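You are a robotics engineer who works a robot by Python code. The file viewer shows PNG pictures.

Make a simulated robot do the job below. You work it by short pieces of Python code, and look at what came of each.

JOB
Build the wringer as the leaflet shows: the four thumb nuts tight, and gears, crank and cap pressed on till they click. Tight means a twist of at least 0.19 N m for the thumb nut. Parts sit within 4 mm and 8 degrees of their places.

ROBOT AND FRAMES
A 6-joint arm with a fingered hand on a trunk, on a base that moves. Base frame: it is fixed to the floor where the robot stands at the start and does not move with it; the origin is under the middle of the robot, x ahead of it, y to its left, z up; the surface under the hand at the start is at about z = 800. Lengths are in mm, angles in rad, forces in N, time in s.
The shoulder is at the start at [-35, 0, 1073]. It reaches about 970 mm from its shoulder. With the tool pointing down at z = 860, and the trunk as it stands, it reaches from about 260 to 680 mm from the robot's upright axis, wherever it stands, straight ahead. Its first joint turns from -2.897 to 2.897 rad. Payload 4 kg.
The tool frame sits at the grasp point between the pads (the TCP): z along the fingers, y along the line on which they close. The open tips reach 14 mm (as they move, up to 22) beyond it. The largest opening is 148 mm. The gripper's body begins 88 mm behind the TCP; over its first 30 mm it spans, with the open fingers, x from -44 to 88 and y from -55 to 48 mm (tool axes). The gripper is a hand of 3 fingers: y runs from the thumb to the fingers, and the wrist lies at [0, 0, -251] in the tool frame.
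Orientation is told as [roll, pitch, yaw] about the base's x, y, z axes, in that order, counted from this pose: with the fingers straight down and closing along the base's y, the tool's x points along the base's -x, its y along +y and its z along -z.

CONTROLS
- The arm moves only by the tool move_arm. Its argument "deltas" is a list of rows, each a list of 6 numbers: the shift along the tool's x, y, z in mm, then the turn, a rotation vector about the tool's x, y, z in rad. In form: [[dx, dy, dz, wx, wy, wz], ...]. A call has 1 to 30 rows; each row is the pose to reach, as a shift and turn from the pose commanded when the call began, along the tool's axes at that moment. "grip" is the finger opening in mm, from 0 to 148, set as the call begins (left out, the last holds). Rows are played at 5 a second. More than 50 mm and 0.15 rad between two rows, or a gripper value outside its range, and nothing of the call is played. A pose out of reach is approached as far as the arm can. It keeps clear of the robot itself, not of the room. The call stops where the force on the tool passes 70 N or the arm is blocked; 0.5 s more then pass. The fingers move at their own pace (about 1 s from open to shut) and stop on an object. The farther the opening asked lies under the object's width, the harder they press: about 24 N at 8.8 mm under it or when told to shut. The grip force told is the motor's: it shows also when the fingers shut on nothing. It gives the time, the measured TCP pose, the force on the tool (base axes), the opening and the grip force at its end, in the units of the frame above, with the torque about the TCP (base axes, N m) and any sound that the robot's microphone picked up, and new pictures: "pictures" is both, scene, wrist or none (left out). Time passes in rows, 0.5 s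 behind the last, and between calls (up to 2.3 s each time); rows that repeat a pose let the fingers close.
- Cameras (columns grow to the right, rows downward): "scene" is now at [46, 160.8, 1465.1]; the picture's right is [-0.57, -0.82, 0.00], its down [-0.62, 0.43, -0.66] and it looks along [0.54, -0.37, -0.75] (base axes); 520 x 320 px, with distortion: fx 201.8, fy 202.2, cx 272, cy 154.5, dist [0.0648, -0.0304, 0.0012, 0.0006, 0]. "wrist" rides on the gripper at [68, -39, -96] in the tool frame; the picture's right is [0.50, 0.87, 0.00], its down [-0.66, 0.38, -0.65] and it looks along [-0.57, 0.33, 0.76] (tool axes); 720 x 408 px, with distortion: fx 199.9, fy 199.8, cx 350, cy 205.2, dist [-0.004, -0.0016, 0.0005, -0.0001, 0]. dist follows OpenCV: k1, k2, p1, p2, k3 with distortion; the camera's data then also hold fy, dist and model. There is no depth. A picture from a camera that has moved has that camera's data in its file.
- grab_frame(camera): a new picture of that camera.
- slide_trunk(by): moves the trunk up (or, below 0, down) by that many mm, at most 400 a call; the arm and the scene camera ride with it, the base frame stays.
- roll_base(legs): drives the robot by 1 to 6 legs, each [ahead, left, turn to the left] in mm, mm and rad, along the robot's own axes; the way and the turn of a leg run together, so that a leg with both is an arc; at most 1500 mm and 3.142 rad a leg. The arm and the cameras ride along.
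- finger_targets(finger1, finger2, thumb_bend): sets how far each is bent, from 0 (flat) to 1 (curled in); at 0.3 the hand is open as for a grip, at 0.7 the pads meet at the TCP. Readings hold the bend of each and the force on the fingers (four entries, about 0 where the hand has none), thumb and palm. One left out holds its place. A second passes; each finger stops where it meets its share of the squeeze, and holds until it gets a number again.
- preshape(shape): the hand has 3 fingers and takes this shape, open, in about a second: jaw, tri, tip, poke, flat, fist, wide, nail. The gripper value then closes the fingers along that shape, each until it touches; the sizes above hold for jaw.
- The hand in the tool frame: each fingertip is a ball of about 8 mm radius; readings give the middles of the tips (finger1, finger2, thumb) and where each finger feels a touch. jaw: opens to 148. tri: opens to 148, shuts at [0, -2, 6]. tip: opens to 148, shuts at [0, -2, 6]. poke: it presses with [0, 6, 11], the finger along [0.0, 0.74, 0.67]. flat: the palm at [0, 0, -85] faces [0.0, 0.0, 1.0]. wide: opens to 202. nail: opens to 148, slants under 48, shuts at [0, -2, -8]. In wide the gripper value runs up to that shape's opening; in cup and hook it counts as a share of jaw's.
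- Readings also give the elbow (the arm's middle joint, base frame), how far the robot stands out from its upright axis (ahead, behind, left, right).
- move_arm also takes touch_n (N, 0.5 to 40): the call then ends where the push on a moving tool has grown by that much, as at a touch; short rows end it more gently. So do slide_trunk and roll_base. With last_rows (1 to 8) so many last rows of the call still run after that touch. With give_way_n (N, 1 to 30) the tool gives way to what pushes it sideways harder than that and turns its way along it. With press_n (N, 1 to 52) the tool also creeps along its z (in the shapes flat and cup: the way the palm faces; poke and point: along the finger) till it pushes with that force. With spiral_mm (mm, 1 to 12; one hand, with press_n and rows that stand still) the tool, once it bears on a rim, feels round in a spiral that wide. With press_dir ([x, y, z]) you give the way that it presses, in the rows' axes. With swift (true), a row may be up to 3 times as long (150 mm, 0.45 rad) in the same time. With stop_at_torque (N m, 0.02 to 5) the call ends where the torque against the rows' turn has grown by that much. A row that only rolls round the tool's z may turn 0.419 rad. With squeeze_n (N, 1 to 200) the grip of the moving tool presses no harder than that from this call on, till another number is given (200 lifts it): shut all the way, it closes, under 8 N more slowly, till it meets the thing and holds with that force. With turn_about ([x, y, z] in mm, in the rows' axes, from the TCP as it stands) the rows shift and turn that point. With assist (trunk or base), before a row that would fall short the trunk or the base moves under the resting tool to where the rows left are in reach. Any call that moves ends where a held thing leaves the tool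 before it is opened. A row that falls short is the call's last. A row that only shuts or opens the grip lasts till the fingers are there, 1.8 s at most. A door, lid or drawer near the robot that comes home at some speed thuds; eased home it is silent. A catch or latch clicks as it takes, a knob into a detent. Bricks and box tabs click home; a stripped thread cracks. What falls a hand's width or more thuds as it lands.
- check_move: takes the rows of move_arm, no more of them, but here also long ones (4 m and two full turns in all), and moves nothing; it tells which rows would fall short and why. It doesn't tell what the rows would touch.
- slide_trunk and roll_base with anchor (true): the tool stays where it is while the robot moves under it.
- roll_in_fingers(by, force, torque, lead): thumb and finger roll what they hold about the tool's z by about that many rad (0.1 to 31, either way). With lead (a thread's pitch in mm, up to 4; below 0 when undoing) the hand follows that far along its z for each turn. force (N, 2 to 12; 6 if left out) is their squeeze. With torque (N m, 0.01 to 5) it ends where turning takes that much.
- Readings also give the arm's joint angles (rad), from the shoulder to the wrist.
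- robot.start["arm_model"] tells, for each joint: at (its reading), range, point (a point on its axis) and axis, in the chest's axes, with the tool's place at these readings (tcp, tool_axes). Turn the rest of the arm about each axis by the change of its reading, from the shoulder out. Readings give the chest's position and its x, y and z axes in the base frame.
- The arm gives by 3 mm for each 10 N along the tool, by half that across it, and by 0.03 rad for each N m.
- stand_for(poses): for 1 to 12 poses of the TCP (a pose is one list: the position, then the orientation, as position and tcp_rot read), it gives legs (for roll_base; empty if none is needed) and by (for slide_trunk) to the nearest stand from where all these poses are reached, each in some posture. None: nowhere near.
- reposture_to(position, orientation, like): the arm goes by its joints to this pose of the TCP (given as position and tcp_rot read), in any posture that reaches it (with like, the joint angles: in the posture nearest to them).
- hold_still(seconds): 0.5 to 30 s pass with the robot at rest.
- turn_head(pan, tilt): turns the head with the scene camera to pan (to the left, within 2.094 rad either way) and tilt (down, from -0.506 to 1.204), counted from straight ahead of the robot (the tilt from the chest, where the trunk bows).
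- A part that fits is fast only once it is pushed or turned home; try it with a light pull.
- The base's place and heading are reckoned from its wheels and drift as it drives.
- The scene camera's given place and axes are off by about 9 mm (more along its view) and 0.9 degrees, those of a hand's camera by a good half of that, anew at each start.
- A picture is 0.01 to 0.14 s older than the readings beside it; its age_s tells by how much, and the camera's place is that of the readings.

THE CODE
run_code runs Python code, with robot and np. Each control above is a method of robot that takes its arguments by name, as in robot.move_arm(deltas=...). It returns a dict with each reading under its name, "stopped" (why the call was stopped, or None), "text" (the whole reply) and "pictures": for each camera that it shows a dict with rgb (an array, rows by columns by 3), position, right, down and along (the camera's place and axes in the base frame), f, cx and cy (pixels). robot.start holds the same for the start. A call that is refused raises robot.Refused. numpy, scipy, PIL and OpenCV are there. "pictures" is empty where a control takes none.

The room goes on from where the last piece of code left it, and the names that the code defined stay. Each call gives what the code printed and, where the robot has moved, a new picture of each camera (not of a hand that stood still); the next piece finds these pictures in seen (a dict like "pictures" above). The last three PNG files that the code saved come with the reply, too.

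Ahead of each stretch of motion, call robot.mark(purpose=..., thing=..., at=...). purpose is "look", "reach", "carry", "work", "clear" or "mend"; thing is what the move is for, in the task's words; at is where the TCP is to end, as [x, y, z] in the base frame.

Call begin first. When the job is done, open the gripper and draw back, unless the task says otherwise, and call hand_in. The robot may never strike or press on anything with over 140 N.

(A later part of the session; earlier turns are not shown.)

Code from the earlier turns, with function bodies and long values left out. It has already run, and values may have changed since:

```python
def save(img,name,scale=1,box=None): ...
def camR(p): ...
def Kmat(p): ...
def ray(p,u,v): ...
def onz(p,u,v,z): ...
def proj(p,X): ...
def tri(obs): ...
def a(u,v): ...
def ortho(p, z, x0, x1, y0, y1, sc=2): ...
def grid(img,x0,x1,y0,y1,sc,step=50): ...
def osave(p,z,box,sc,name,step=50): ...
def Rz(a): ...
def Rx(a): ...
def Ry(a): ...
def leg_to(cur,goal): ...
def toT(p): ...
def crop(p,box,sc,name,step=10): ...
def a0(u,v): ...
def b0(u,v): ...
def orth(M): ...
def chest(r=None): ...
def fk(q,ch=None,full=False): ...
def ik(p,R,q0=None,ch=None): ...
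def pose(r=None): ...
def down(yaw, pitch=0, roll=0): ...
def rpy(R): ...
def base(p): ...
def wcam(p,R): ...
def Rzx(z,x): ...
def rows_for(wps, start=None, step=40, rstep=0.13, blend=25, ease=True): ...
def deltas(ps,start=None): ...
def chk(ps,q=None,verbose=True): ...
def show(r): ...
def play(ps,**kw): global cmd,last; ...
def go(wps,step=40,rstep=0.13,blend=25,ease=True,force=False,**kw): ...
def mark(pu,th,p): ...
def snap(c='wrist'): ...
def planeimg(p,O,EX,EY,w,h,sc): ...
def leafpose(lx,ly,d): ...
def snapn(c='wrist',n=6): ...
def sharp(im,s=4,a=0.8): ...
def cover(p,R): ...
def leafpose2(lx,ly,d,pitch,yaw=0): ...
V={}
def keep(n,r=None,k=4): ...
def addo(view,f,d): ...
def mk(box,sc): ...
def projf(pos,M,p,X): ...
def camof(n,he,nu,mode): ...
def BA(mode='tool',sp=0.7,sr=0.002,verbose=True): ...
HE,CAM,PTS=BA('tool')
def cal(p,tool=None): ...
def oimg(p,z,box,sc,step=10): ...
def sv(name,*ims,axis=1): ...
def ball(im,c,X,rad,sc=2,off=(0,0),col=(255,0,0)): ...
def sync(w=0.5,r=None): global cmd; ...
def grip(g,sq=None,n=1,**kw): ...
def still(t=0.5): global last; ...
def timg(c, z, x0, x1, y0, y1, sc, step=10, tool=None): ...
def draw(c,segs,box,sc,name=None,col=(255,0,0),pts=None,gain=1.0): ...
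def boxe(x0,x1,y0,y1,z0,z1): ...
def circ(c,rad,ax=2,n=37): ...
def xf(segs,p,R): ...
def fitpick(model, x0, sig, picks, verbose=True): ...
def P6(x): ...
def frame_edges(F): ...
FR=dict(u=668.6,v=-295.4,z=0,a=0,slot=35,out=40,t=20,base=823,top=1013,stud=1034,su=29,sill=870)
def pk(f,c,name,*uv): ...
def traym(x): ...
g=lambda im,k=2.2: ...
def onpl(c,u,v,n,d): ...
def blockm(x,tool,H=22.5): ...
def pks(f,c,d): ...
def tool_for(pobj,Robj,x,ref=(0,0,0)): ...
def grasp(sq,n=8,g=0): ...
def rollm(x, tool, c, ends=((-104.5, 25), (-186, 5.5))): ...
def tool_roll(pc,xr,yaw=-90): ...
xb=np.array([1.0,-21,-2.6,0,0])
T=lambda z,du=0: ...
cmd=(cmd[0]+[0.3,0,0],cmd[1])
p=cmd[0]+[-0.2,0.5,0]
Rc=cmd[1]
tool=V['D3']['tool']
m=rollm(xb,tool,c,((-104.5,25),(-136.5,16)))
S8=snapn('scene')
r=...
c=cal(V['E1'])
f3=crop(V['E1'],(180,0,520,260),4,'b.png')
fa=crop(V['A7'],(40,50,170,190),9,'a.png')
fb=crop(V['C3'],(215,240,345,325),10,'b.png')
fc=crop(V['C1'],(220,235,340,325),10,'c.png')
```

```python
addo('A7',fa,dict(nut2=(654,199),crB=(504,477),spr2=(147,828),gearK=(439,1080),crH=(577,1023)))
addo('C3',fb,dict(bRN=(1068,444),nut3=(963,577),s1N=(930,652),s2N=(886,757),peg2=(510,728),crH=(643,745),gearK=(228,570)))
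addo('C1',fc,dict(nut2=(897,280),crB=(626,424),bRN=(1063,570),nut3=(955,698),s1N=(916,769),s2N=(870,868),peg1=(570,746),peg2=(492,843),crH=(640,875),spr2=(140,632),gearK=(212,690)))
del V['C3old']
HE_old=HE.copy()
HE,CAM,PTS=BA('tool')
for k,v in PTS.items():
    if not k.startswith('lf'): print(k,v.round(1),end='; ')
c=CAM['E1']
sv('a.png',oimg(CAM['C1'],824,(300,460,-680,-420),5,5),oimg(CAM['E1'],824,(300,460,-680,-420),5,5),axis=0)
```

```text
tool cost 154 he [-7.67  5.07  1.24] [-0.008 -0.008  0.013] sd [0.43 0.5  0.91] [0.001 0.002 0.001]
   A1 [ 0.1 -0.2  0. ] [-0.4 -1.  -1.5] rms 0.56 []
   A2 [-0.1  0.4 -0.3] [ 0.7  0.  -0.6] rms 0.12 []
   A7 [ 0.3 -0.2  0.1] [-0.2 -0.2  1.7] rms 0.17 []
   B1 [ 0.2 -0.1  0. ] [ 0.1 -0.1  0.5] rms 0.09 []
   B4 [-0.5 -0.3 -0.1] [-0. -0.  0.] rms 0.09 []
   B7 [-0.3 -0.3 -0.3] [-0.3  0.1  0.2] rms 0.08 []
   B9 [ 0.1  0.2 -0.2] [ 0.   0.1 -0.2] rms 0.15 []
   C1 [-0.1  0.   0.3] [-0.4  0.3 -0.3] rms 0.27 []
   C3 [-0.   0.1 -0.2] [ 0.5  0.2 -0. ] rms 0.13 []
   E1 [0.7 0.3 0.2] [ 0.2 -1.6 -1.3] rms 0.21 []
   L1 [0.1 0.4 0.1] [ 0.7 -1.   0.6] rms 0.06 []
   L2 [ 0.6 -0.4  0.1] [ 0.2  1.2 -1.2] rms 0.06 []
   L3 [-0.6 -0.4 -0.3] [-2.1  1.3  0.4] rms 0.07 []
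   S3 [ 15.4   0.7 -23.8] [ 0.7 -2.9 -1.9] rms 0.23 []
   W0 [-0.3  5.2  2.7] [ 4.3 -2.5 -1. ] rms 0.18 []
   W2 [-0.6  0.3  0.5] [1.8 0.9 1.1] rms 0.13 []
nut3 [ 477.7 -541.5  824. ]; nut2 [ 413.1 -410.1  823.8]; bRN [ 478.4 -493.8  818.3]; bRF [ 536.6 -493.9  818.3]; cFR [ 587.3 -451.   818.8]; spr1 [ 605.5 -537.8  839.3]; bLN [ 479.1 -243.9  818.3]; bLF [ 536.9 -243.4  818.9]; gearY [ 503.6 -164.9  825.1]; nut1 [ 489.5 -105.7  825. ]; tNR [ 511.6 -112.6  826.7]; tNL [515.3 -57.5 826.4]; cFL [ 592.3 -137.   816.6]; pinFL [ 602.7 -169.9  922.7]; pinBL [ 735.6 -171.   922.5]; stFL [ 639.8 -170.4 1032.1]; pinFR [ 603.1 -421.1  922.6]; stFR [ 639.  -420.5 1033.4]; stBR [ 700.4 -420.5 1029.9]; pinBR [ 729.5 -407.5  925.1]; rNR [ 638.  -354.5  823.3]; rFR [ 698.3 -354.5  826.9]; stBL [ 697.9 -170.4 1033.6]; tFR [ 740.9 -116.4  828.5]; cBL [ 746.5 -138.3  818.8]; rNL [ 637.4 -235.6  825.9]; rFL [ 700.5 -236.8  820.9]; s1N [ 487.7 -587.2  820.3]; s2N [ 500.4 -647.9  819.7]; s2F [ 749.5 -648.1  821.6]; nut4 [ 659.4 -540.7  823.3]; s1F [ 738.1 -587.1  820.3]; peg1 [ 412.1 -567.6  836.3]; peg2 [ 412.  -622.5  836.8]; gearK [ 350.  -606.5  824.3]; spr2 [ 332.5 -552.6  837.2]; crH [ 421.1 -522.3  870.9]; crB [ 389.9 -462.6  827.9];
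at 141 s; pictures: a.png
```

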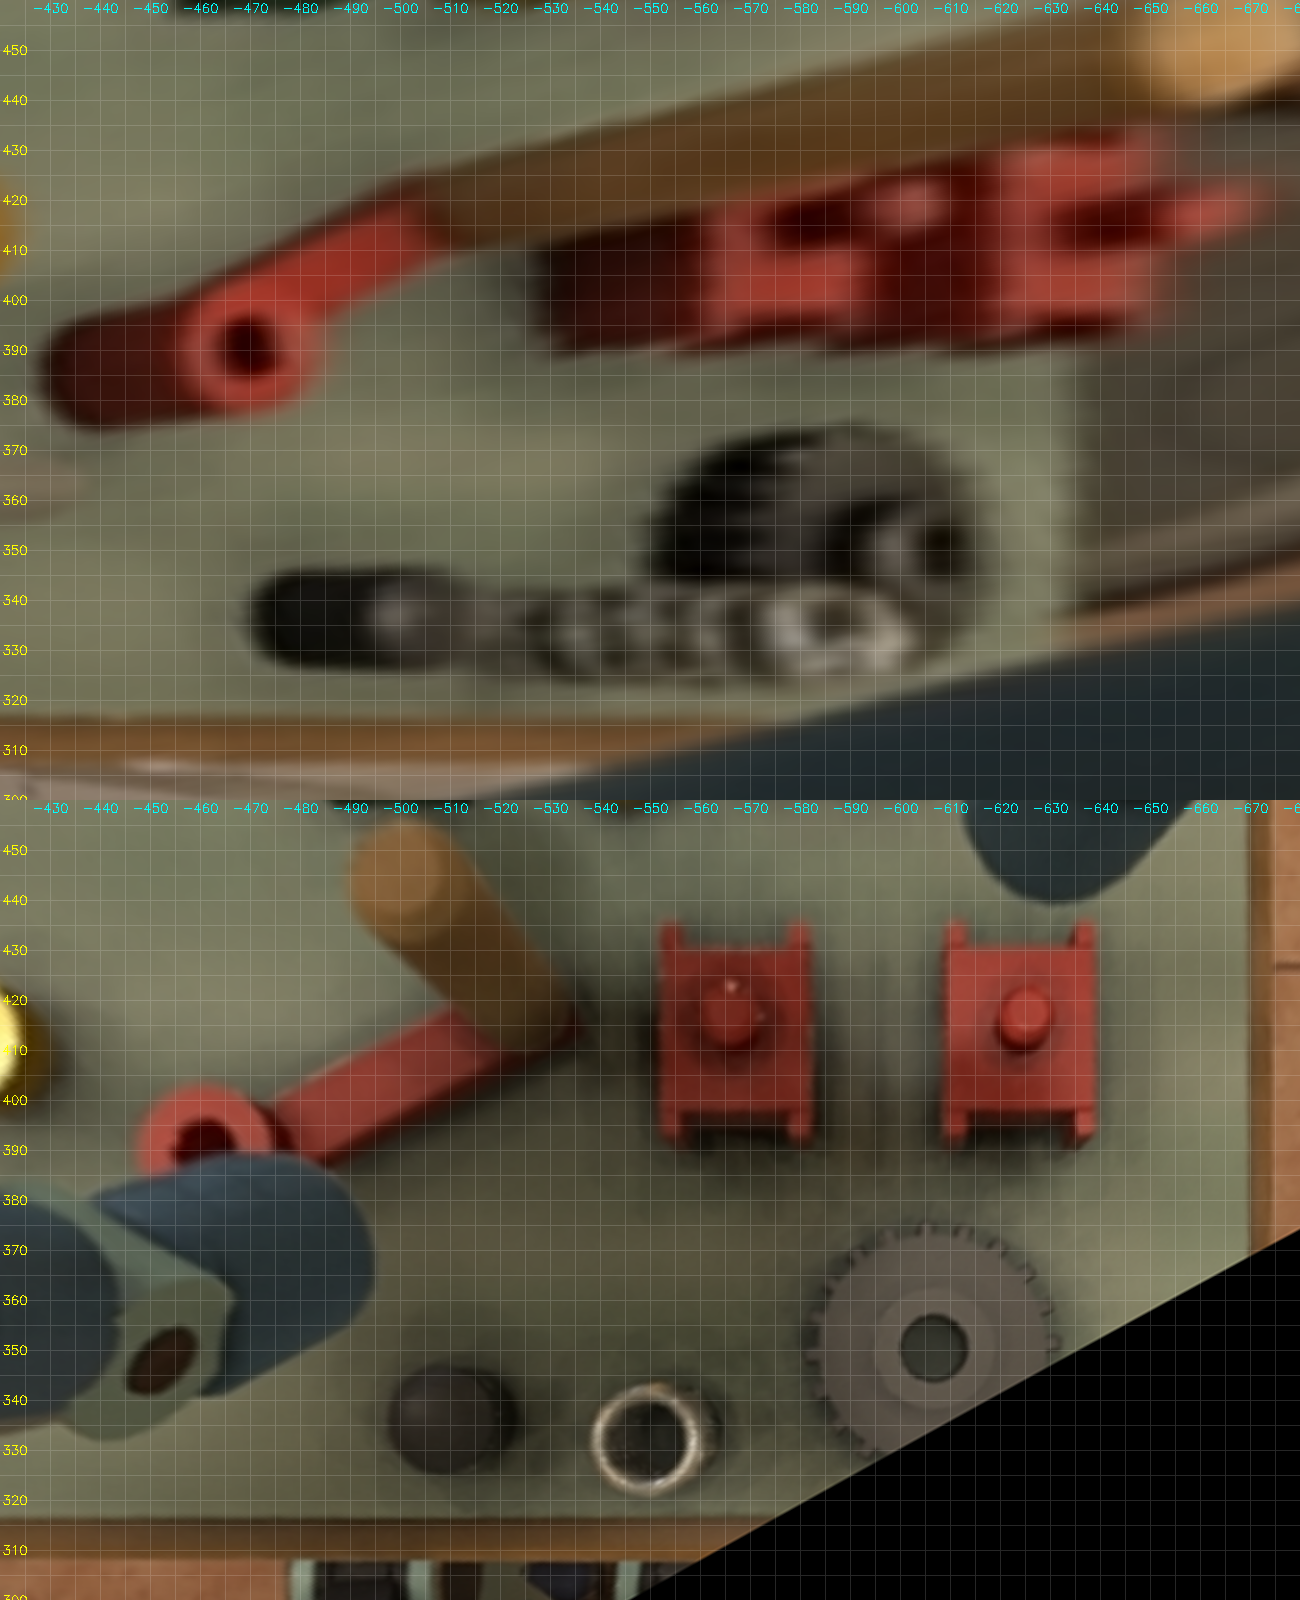

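```python
Rg=down(-0.3)
mark('reach','red block',[412.2,-555.5,828.5])
r=go([(np.array([412.0,-555.5,892.]),Rg)],step=12,grip=58,ease=False)
r=go([(np.array([412.0,-555.5,828.5]),Rg)],step=16)
print(r['fingertips'],r['finger forces'])
keep('E2');c=cal(V['E2']);crop(V['E2'],(230,80,480,290),5,'a.png')
```

```text
rows 3 ik err 0.0 margins [2.34 1.58 0.3  2.71 1.38 0.79] qend [ 0.51  0.17  0.    2.27  0.15  0.56 -2.2 ]
t=142.1 p [ 411.  -554.6  892.4] rpy [ 0.1  0.1 -0.3] F [ 0.4 -0.2  0.1] M [-0.02 -0.   -0.01] open 54.6 gf 0.0 stop: None
    joints allow a turn about the tool's z of: [5.236, -0.698]
rows 5 ik err 0.0 margins [2.36 1.65 0.27 2.65 1.47 0.74] qend [ 0.49  0.33  0.    2.29  0.22  0.38 -2.26]
t=143.6 p [ 412.5 -555.4  829.1] rpy [ 0.1  0.1 -0.3] F [-1.   0.4  0.2] M [-0.02 -0.02  0.01] open 57.7 gf 0.0 stop: None
    joints allow a turn about the tool's z of: [5.236, -0.698]
[[32.2, 18.2, 5.9], [-32.1, 18.7, 6.3], [0.5, -37.0, 5.7]] [0.0, 0.0, 0.0, 0.1, 0.0, 0.1]
E2 cam in tool [ 68.7 -39.7 -95.6] tips [[32.2, 18.2, 5.9], [-32.1, 18.7, 6.3], [0.5, -37.0, 5.7]] [0.54, 0.55, 0.55]
at 144 s; pictures: scene, wrist, a.png
```

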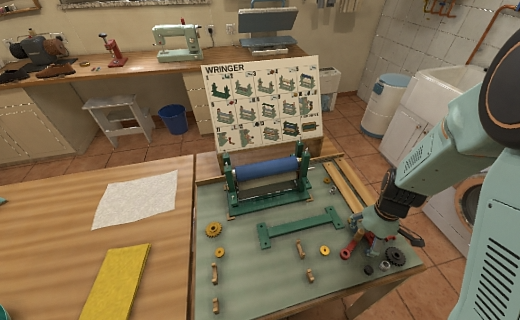

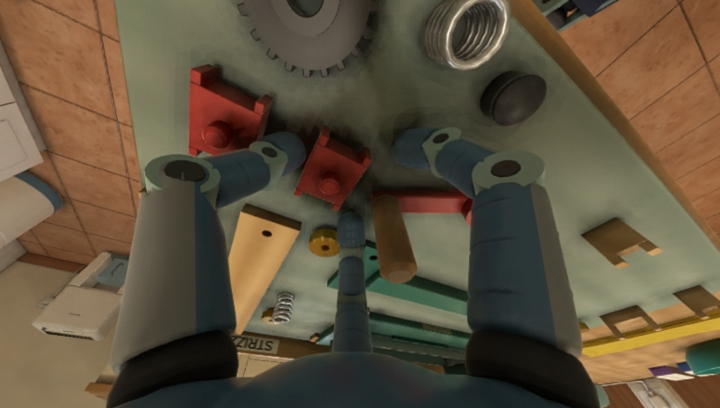

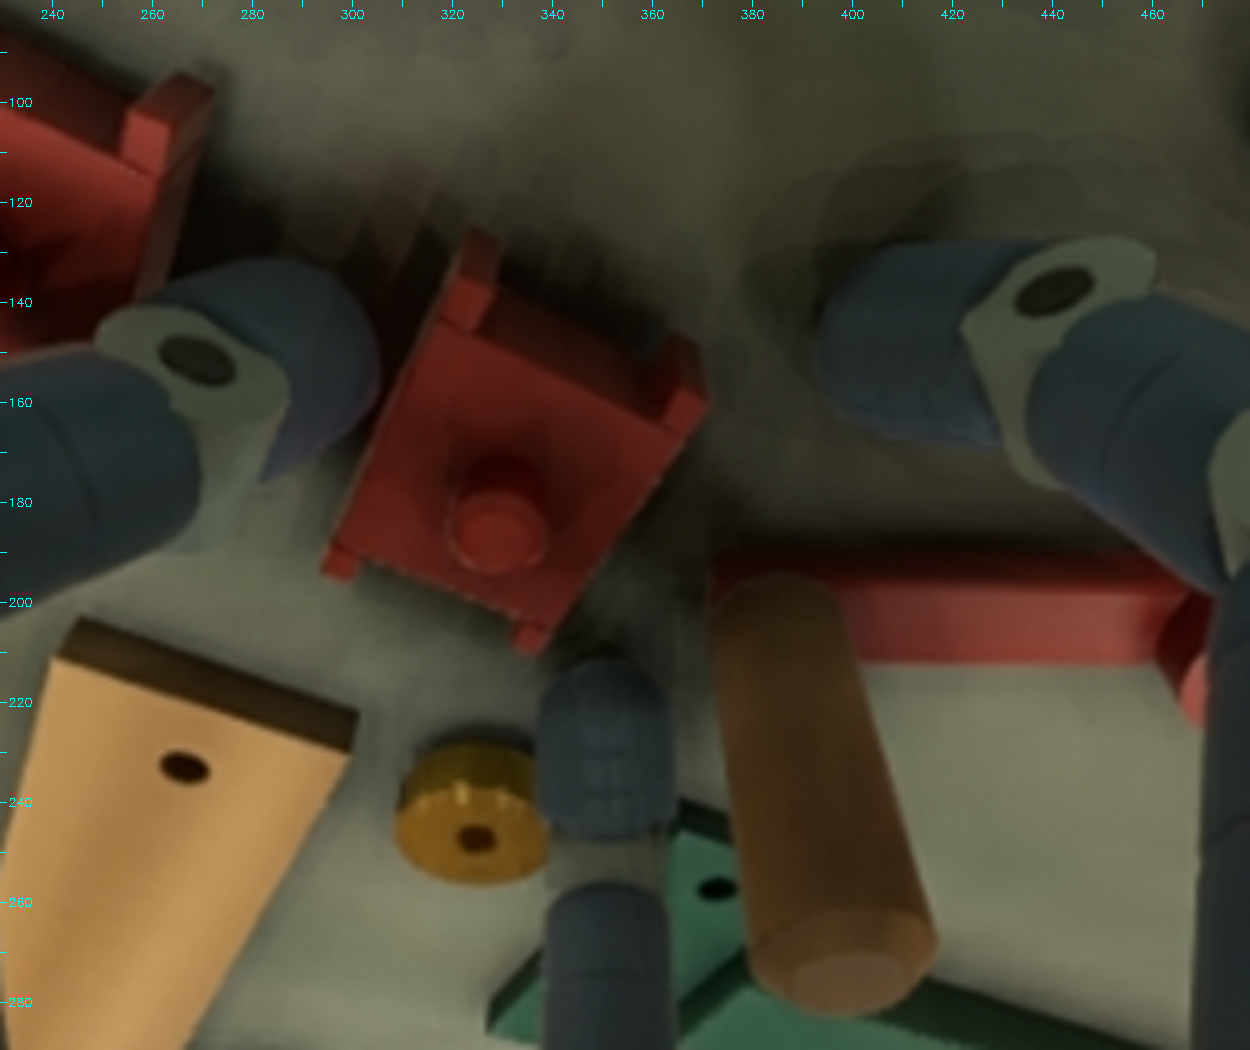

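```python
f3=mk((230,80),5);tool=V['E2']['tool']
def redm(x,tool,H=15):
    d=blockm(x,tool,H);tp,tR=tool;p,R=P6(x);T=lambda *q:tp+(np.array(q,float)@R.T+p)@tR.T
    e=boxe(-16,16,-14.5,14.5,0,H)
    for sx in(1,-1):
        for sy in(1,-1): e+=boxe(16*sx,21*sx,10.9*sy,14.5*sy,0,H)
    e+=[circ((0,0,0),5),circ((0,0,-8),5),circ((0,0,-9.5),3.7)]
    d['all']=[T(*s_) for s_ in e];d['peg']=T((0,0,-9.5))[0];return d
picks=pks(f3,c,dict(pto=(457,273),pti=(490,290),ptob=(473,227),pfo=(709,404),pfi=(674,388),pfob=(697,346),pfib=(672,333),mfo=(536,658),mfi=(512,647),mto=(321,571),mti=(348,583),peg=(496,537)))
x=fitpick(lambda x:redm(x,tool,x[6]),[0,-12,2,0,0,0,15],[5,5,5,.3,.3,10,4],picks);print(redm(x,tool)['c'])
r=grasp(9,8)
if r['grip_force']>6:
    mark('carry','red block',[668.6,-154,980])
    r=go([(np.array([412.0,-555.5,900.]),Rg)],step=20)
    print(r['fingertips'],r['finger forces'])
    keep('E3');c=cal(V['E3']);tool=V['E3']['tool'];draw(c,[],(260,100,400,230),8,'a.png',gain=1.6);f3=mk((260,100),8)
```

```text
x [ -0.73 -12.01   1.48  -0.24  -0.13  -0.64  13.32] 
sd [0.26 0.13 0.44 0.3  0.27 0.25 0.51] 
res [ 0.1  0.3  0.2  0.3 -0.5 -0.2 -0.3 -0.4  1.  -0.2  0.2  0.1 -0.1 -0.1 -0.3 -0.6 -0.5 -0.3 -0.   0.2  0.2  0.  -0.1  0.9]
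[ 413.205 -567.395  827.607]
t=146.6 p [ 412.5 -555.2  829.1] rpy [ 0.1  0.1 -0.3] F [-0.4 -0.3 -1.3] M [0.01 0.02 0.02] open 33.6 gf 9.4 stop: None
    mean force: [0.0, 0.13, -0.1]
    touch: [[10.4, 1.2, 2.8], [-7.9, 1.7, 3.7], [0.0, -27.2, 5.5]]
    joints allow a turn about the tool's z of: [5.236, -0.698]
   tips [[11.2, 7.7, 2.9], [-8.3, 7.1, 2.5], [-0.6, -32.9, 5.8]] ff [4.0, 6.9, 0.0, 0.0, 10.3, 0.1] [0.69, 0.7, 0.57]
rows 5 ik err 0.0 margins [2.35 1.61 0.27 2.66 1.42 0.75] qend [ 0.51  0.15  0.    2.27  0.15  0.58 -2.2 ]
t=148.0 p [ 412.7 -555.7  900.8] rpy [ 0.1  0.1 -0.3] F [ 1.2  0.1 -1.4] M [ 0.02  0.   -0.04] open 33.5 gf 9.5 stop: None
    touch: [[11.7, 0.9, 4.5], [-8.1, 0.9, 5.1], [-0.4, -27.9, 5.8]]
    joints allow a turn about the tool's z of: [5.236, -0.698]
[[11.3, 7.6, 3.5], [-8.9, 6.9, 4.1], [-0.6, -32.9, 5.8]] [4.1, 6.4, 0.0, 0.0, 10.7, 0.0]
E3 cam in tool [ 70.5 -39.3 -96.2] tips [[11.3, 7.6, 3.5], [-8.9, 6.9, 4.1], [-0.6, -32.9, 5.8]] [0.68, 0.7, 0.57]
at 148 s; pictures: scene, wrist, a.png
```

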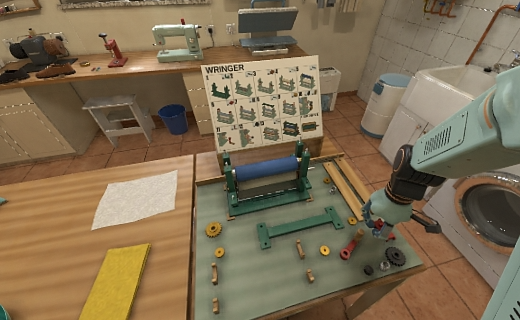

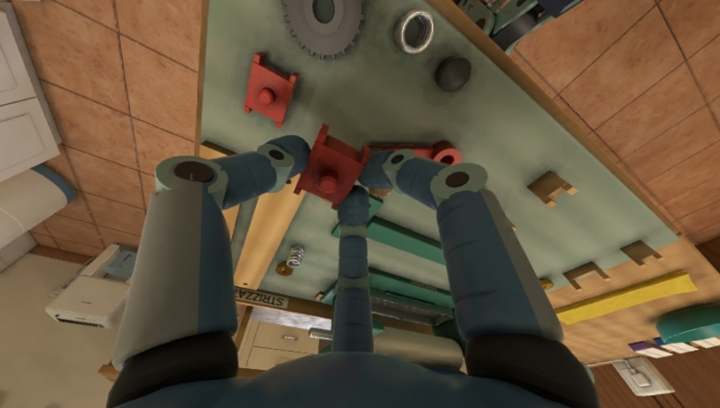

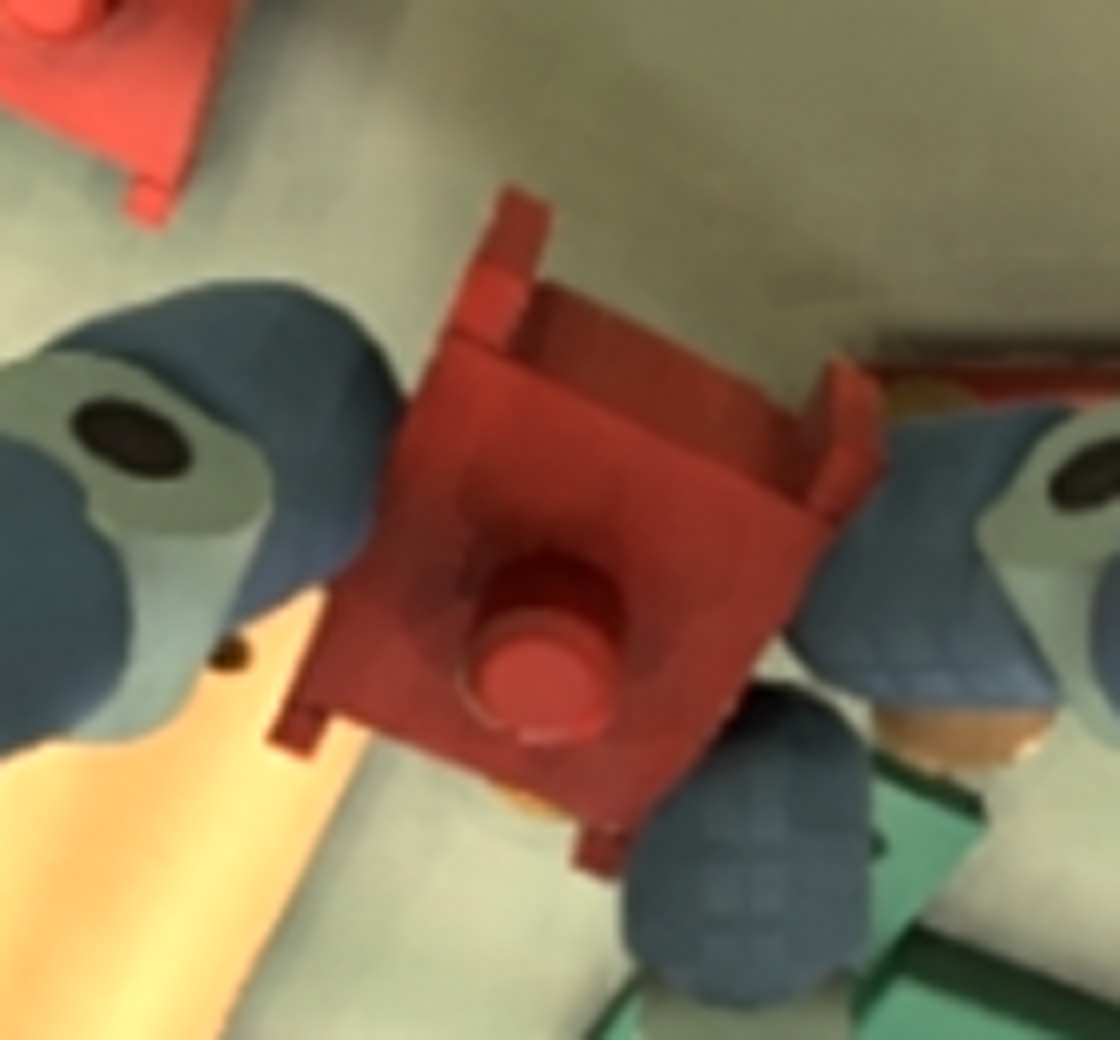

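```python
picks=pks(f3,c,dict(pto=(483,258),pti=(532,283),ptob=(507,183),ptib=(552,207),pfo=(888,462),pfi=(836,434),pfob=(880,382),pfib=(837,355),mfi=(571,865),mto=(268,742),mti=(311,761),peg=(540,685)))
x=fitpick(lambda x:redm(x,tool,x[6]),[0,-12,2,0,0,0,13.5],[5,5,5,10,10,10,1],picks)
T1=tool_for([668.6,-170.4,1046],down(0),x,(0,0,14));T2=tool_for([668.6,-170.4,1021],down(0),x,(0,0,14));print(T1[0],T2[0])
sync(.4)
r=go([(np.array([480,-420,1040.]),down(0)),(T1[0]+[-70,-40,8],T1[1]),T1,T2],blend=25,step=45)
sync(.4);print(r['fingertips'],r['finger forces'],r['bend'])
keep('E4');c=cal(V['E4']);tool=V['E4']['tool']
draw(c,redm(x,tool,13.5)['all']+frame_edges(FR),(250,70,410,250),7,'a.png',gain=1.3);f3=mk((250,70),7)
```

```text
x [  0.4  -13.11   1.25  -2.14  -0.41  -1.35  13.15] 
sd [0.26 0.13 0.46 0.69 0.6  0.3  0.5 ] 
res [-0.5 -0.6  0.2 -0.3 -0.1 -0.   0.4  0.2 -0.2  0.1  0.5  0.6 -0.4 -0.3 -0.4  0.2  0.2 -0.  -0.  -0.   0.3 -0.1  0.1  0.4]
[ 669.318 -157.268 1060.753] [ 669.318 -157.268 1035.753]
rows 14 ik err 0.0 margins [2.4  1.41 0.31 2.73 0.57 0.87] qend [-0.42  0.59  0.    1.03 -0.1   1.38 -1.12]
t=151.3 p [ 668.5 -156.8 1035.5] rpy [-2.2  0.4 -1.1] F [-0.9 -1.2  0.3] M [0.   0.01 0.  ] open 33.4 gf 9.0 stop: None
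    touch: [[13.1, 1.0, 2.9], [-8.3, 1.2, 3.9], [1.3, -28.3, 6.3]]
    joints allow a turn about the tool's z of: [4.014, -1.745]
[[12.3, 7.5, 4.5], [-9.6, 7.2, 3.5], [-0.6, -32.9, 5.8]] [4.3, 6.3, 0.1, 0.0, 10.5, 0.1] [0.68, 0.7, 0.57]
E4 cam in tool [ 69.2 -40.4 -95.7] tips [[12.3, 7.5, 4.5], [-9.6, 7.2, 3.5], [-0.6, -32.9, 5.8]] [0.68, 0.7, 0.57]
at 151 s; pictures: scene, wrist, a.png
```

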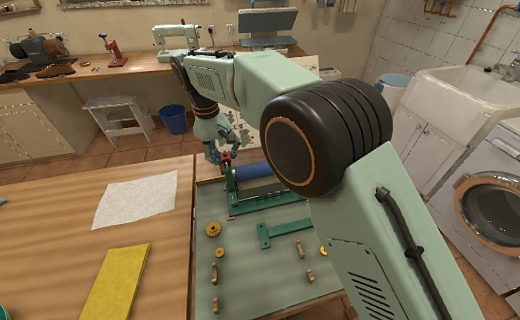

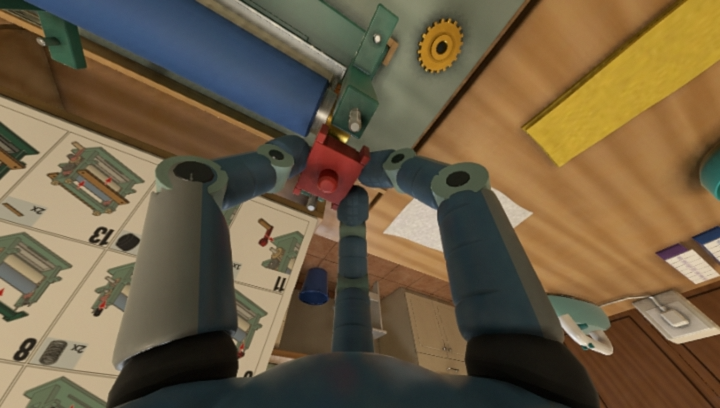

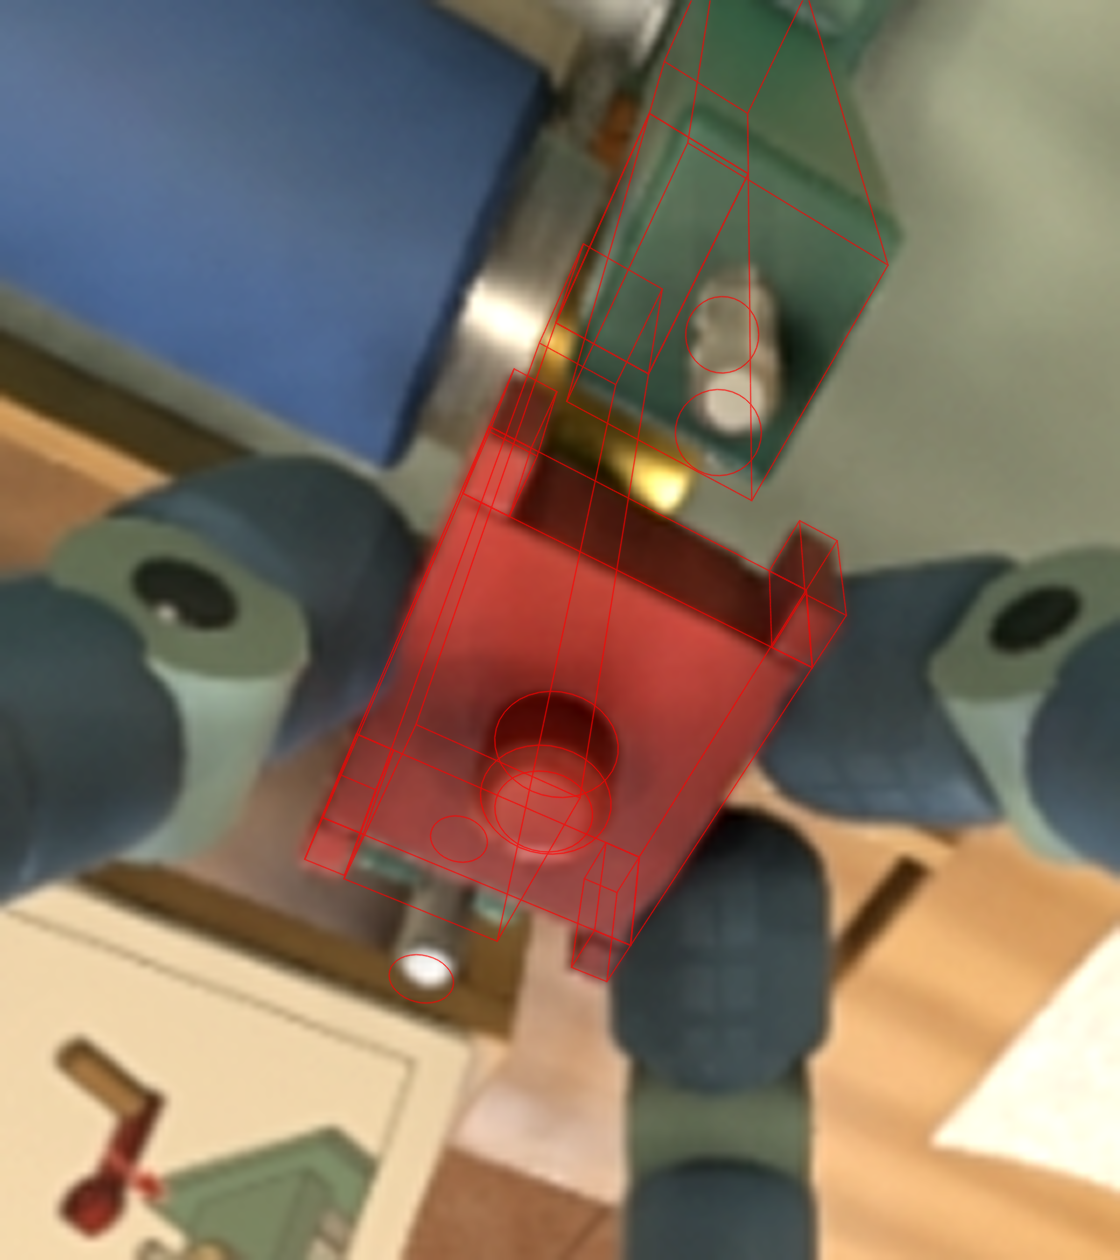

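```python
def studs(c,f,a,b,side):
    A=onz(c,*f(*a)[1:],1033.6);B=onz(c,*f(*b)[1:],1033.6);print('studs',A.round(1),B.round(1));return (A+B)/2
mid=studs(c,f3,(732,403),(427,967),1)
print([onz(c,*f3(*q)[1:],1011.5).round(1) for q in((695,100),(905,238),(765,480),(572,372))])
m=redm(x,tool,13.5);d=(mid-m['b'])*[1,1,0];print(m['b'],d)
p=cmd[0]+d
mark('carry','red block',[p[0],p[1],985])
r=go([(p+[0,0,-4],cmd[1]),(np.array([p[0],p[1],978.]),cmd[1])],step=5,blend=2,ease=False,touch_n=3)
print(r['fingertips'],r['finger forces'])
keep('E5');c=cal(V['E5']);tool=V['E5']['tool'];print(redm(x,tool,13.5)['b'])
draw(c,redm(x,tool,13.5)['all'],(230,50,450,260),5,'a.png',gain=1.3)
```

```text
studs [ 637.4 -170.5 1033.6] [ 696.3 -170.4 1033.6]
[array([ 625.9, -180.2, 1011.5]), array([ 626.3, -161.3, 1011.5]), array([ 648.4, -161.2, 1011.5]), array([ 648.2, -180. , 1011.5])]
[ 667.796 -169.935 1021.255] [-0.916 -0.475  0.   ]
rows 12 ik err 0.0 margins [2.45 1.44 1.02 2.76 0.64 1.88] qend [-0.41  0.62  0.    1.15 -0.1   1.24 -1.11]
t=154.1 p [ 667.3 -156.3  988.1] rpy [-2.4  0.3 -1.1] F [-0.4  0.4  0.8] M [-0.04  0.    0.03] open 34.7 gf 9.3 stop: stopped in row 12: the force on the tool changed by as much as was asked; the commanded pose now lies on the row's line, as far along as the tool got
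    touch: [[12.0, 1.0, 2.8], [-9.3, 1.0, 4.4], [0.3, -28.7, 7.7]]
    joints allow a turn about the tool's z of: [4.014, -1.745]
    stopped in row 12: the force on the tool changed by as much as was asked; the commanded pose now lies on the row's line, as far along as the tool got
[[12.3, 7.5, 4.5], [-9.6, 7.2, 3.5], [-0.6, -32.9, 5.8]] [4.3, 6.5, 0.0, 0.1, 12.3, 0.0]
E5 cam in tool [ 68.  -41.2 -94.5] tips [[12.3, 7.5, 4.5], [-9.6, 7.2, 3.5], [-0.6, -32.9, 5.8]] [0.68, 0.7, 0.56]
[ 666.61  -169.517  973.907]
at 154 s; pictures: scene, wrist, a.png
```

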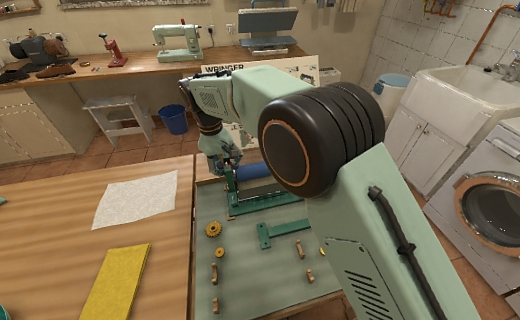

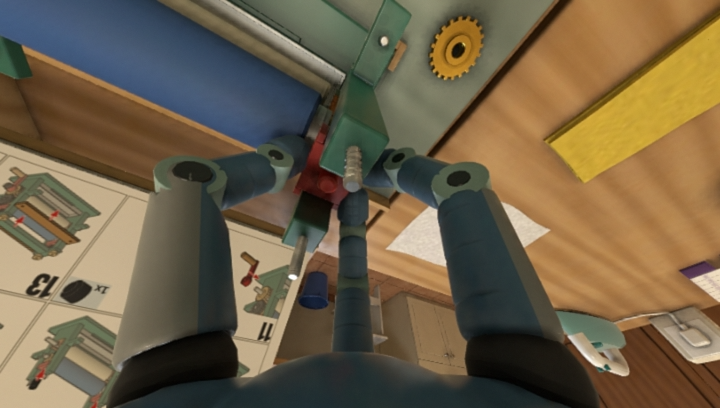

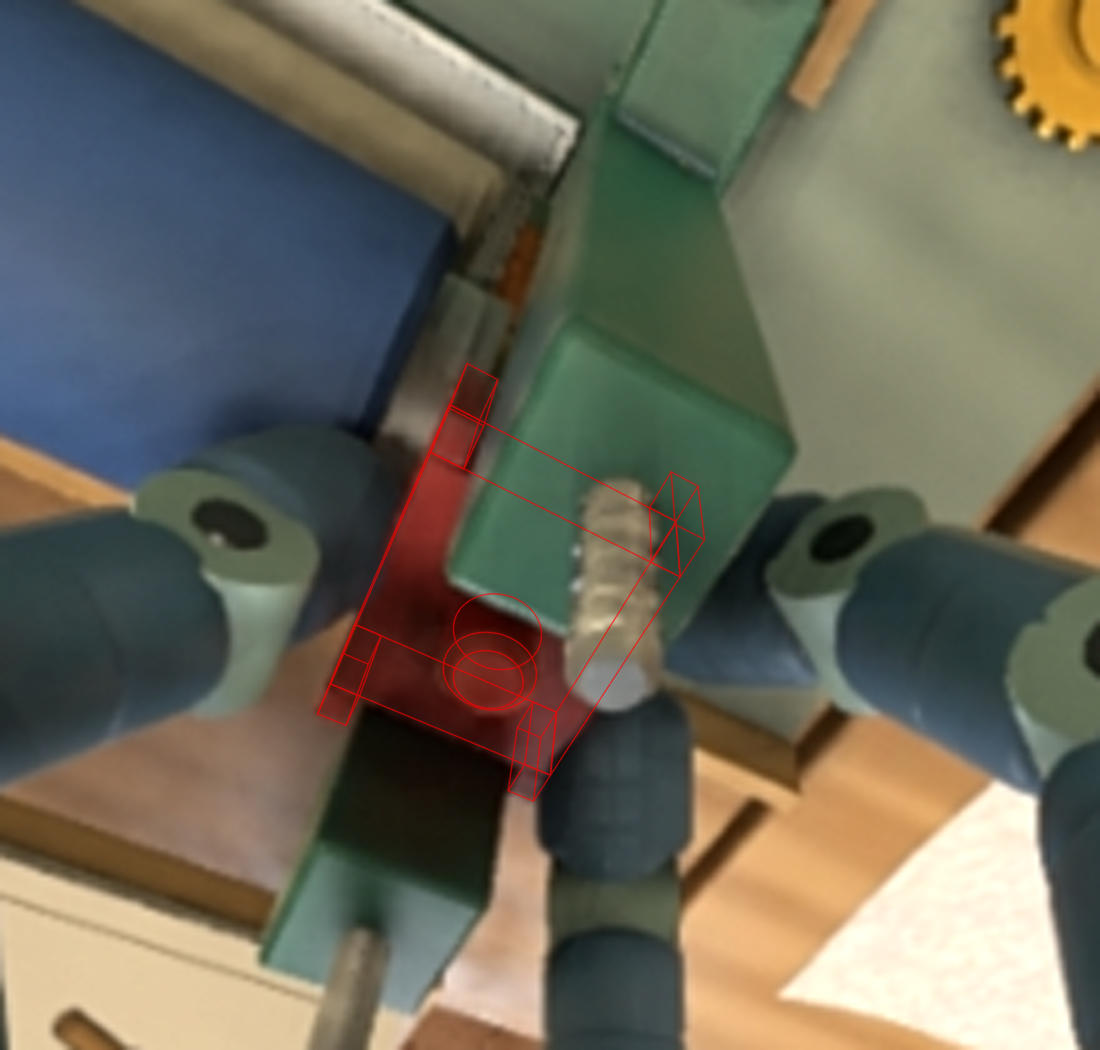

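```python
mark('clear','red block',[668,-157,1060])
r=play([(cmd[0]+[0,0,1.5],cmd[1])]*2,grip=58)
r=go([(cmd[0]+[0,0,66],cmd[1])],step=25)
sync(.6)
keep('E6');c=cal(V['E6'])
draw(c,redm([0,0,0,0,0,0],(np.array([667.5,-170.4,979]),down(0)),13.5)['all'],(280,40,420,200),8,'a.png',gain=1.4)
mark('reach','red block',[412.1,-609.5,828.5])
Rg=down(0)
r=go([(np.array([560,-230,1060.]),Rg),(np.array([412.4,-590,950.]),Rg),(np.array([412.4,-609.5,880.]),Rg)],blend=40,step=45)
sync(.5)
keep('E7');c=cal(V['E7'])
sv('b.png',oimg(c,827.5,(370,460,-680,-560),8,5))
```

```text
t=155.0 p [ 668.  -156.6  988.9] rpy [-2.2  0.3 -1.2] F [0.3 0.7 0.7] M [ 0.01  0.02 -0.01] open 58.8 gf 0.0 stop: None
    joints allow a turn about the tool's z of: [4.014, -1.745]
rows 4 ik err 0.0 margins [2.44 1.45 0.96 2.75 0.57 1.88] qend [-0.42  0.58  0.    1.   -0.11  1.43 -1.12]
t=156.2 p [ 666.7 -157.  1056.2] rpy [-2.2  0.3 -1.1] F [ 0.1 -0.2 -0.1] M [ 0.   -0.02  0.01] open 58.3 gf 0.0 stop: None
    joints allow a turn about the tool's z of: [4.014, -1.745]
E6 cam in tool [ 68.  -39.5 -95.2] tips [[32.1, 19.1, 5.9], [-31.9, 20.1, 5.6], [0.3, -36.5, 6.3]] [0.54, 0.54, 0.54]
rows 15 ik err 0.0 margins [2.24 1.46 0.38 2.68 0.64 0.65] qend [ 0.63  0.26  0.    2.19  0.18  0.57 -2.35]
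t=159.6 p [ 411.9 -609.7  879.6] rpy [-0.   0.3 -0.2] F [ 0.3  0.  -0.2] M [-0.01  0.01 -0.03] open 58.3 gf 0.1 stop: None
    joints allow a turn about the tool's z of: [5.236, -0.524]
E7 cam in tool [ 68.9 -40.5 -96.3] tips [[32.1, 19.1, 5.9], [-31.9, 20.1, 5.6], [0.3, -36.5, 6.3]] [0.54, 0.54, 0.54]
at 160 s; pictures: scene, wrist, a.png, b.png
```

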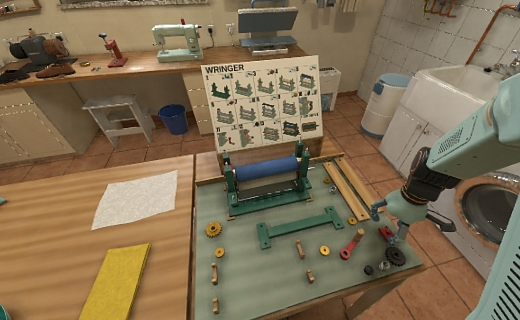

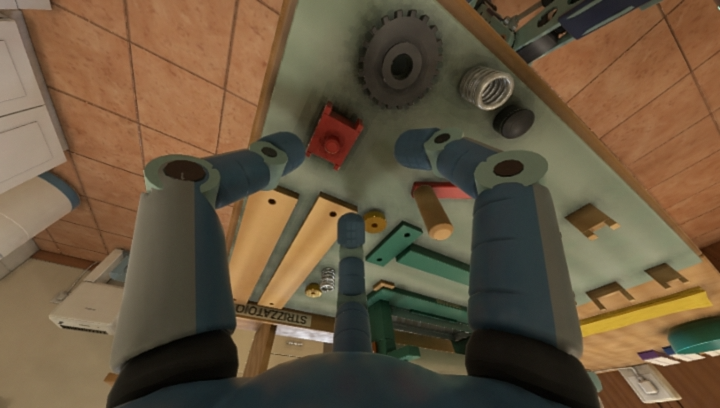

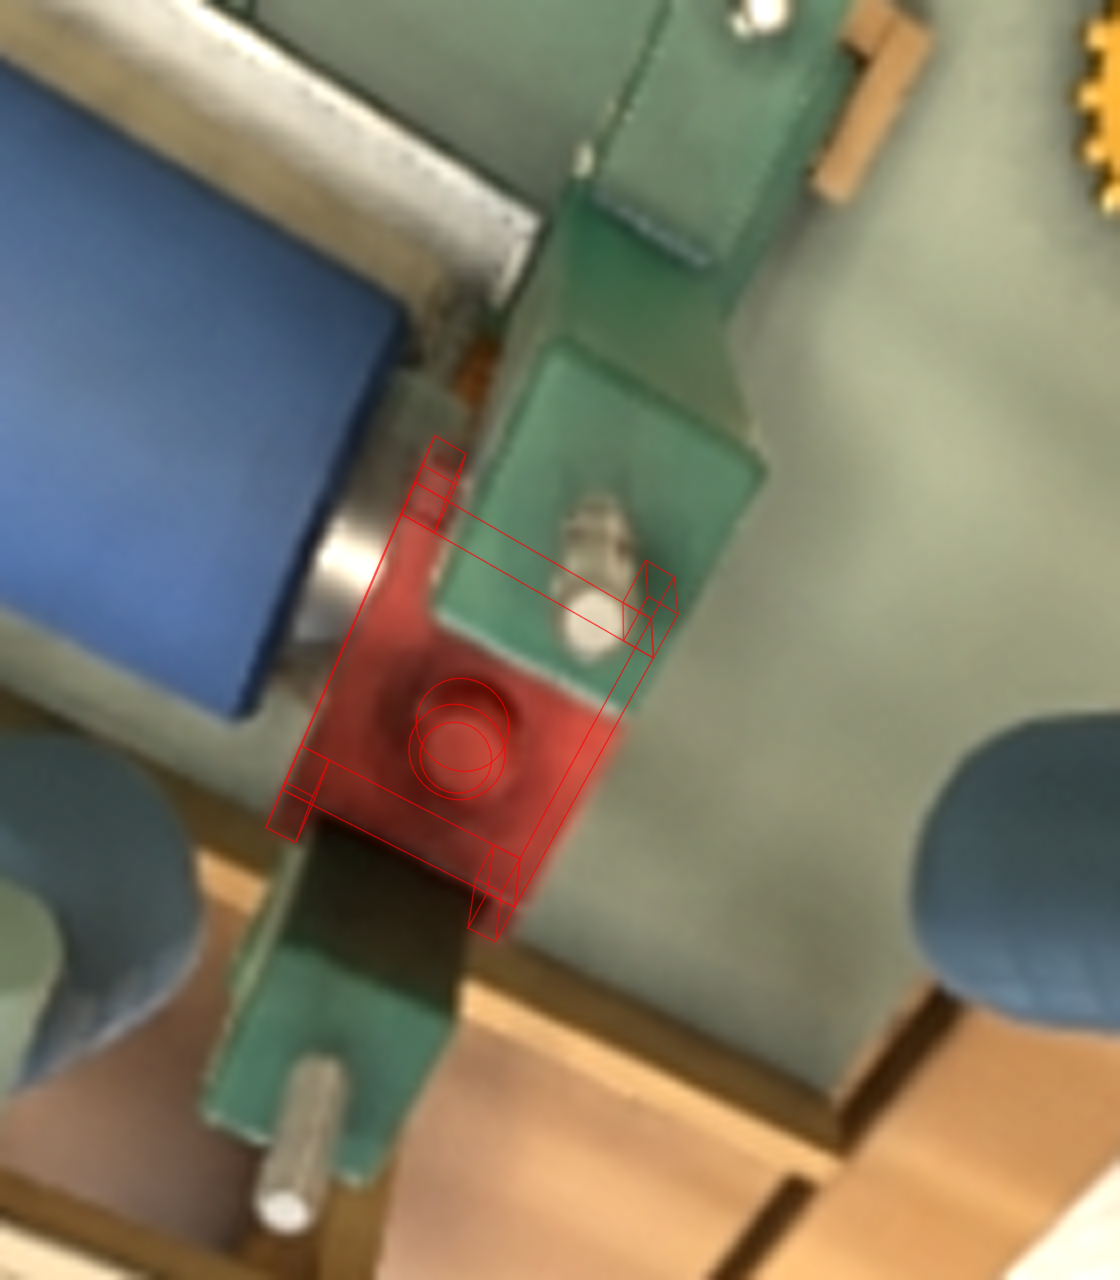

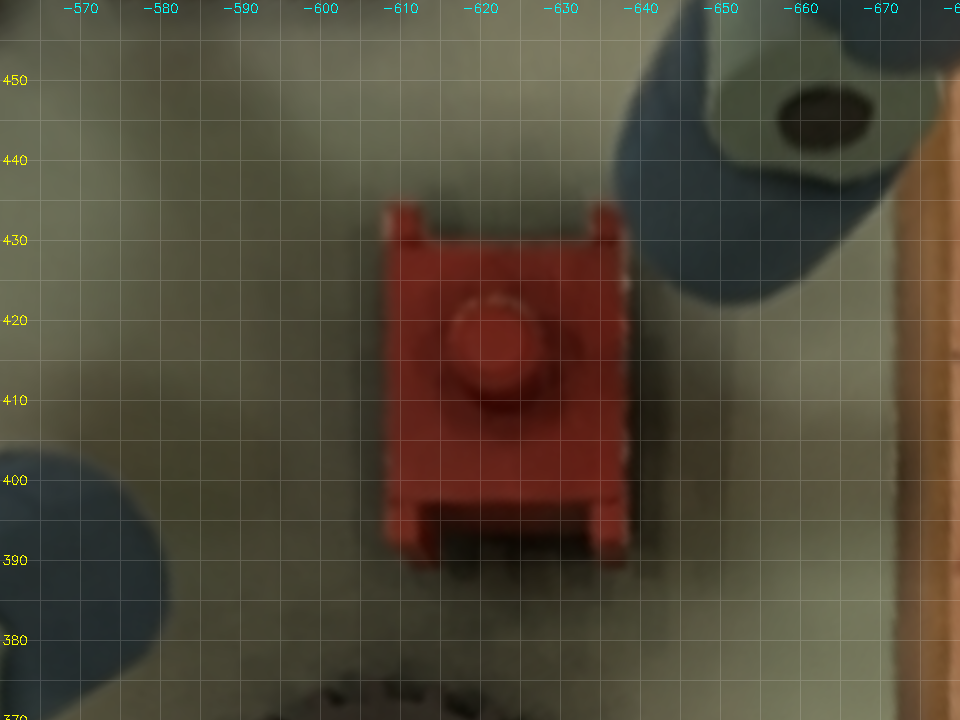

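```python
r=go([(np.array([413.2,-610.5,828.5]),Rg)],step=18)
r=grasp(9,8)
if r['grip_force']>6:
    mark('carry','red block',[668.6,-407,980])
    r=go([(np.array([413.2,-610.5,900.]),Rg)],step=20)
    print(r['fingertips'],r['finger forces'])
    keep('E8');c=cal(V['E8']);tool=V['E8']['tool'];draw(c,[],(260,100,400,230),8,'a.png',gain=1.6);f3=mk((260,100),8)
```

```text
rows 4 ik err 0.0 margins [2.24 1.68 0.37 2.63 1.46 0.61] qend [ 0.61  0.38  0.    2.2   0.23  0.44 -2.39]
t=160.8 p [ 413.2 -609.6  827.7] rpy [-0.1 -0.1 -0. ] F [ 0.  -0.2 -0.8] M [-0.02 -0.01  0.01] open 58.3 gf 0.1 stop: None
    joints allow a turn about the tool's z of: [5.411, -0.524]
t=164.5 p [ 413.1 -609.5  827.9] rpy [-0.1 -0.1 -0. ] F [ 0.2  0.3 -0.3] M [-0.01 -0.02  0.06] open 34.8 gf 9.3 stop: None
    mean force: [-0.03, 0.01, -0.02]
    touch: [[8.8, 2.2, 3.5], [-13.6, 2.0, 3.0], [0.2, -27.2, 6.3]]
    joints allow a turn about the tool's z of: [5.411, -0.524]
   tips [[9.3, 8.5, 4.3], [-13.0, 7.8, 2.9], [0.7, -32.0, 6.2]] ff [8.2, 2.2, 0.1, 0.0, 9.7, 0.1] [0.69, 0.68, 0.57]
rows 5 ik err 0.0 margins [2.23 1.68 0.37 2.64 1.38 0.62] qend [ 0.63  0.22  0.    2.17  0.17  0.63 -2.34]
t=165.9 p [ 413.5 -610.4  898.3] rpy [-0.1 -0.2 -0. ] F [-1.2  0.7 -0.7] M [ 0.06 -0.01 -0.01] open 35.3 gf 8.5 stop: None
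    touch: [[8.9, 1.5, 3.8], [-14.5, 1.2, 3.7], [0.3, -27.7, 6.1]]
    joints allow a turn about the tool's z of: [5.236, -0.698]
[[10.0, 7.2, 4.0], [-13.4, 8.3, 2.2], [-0.1, -32.9, 6.2]] [8.0, 2.1, 0.0, 0.0, 10.1, 0.0]
E8 cam in tool [ 69.  -39.2 -93.7] tips [[10.0, 7.2, 4.0], [-13.4, 8.3, 2.2], [-0.1, -32.9, 6.2]] [0.69, 0.67, 0.57]
at 166 s; pictures: scene, wrist, a.png
```

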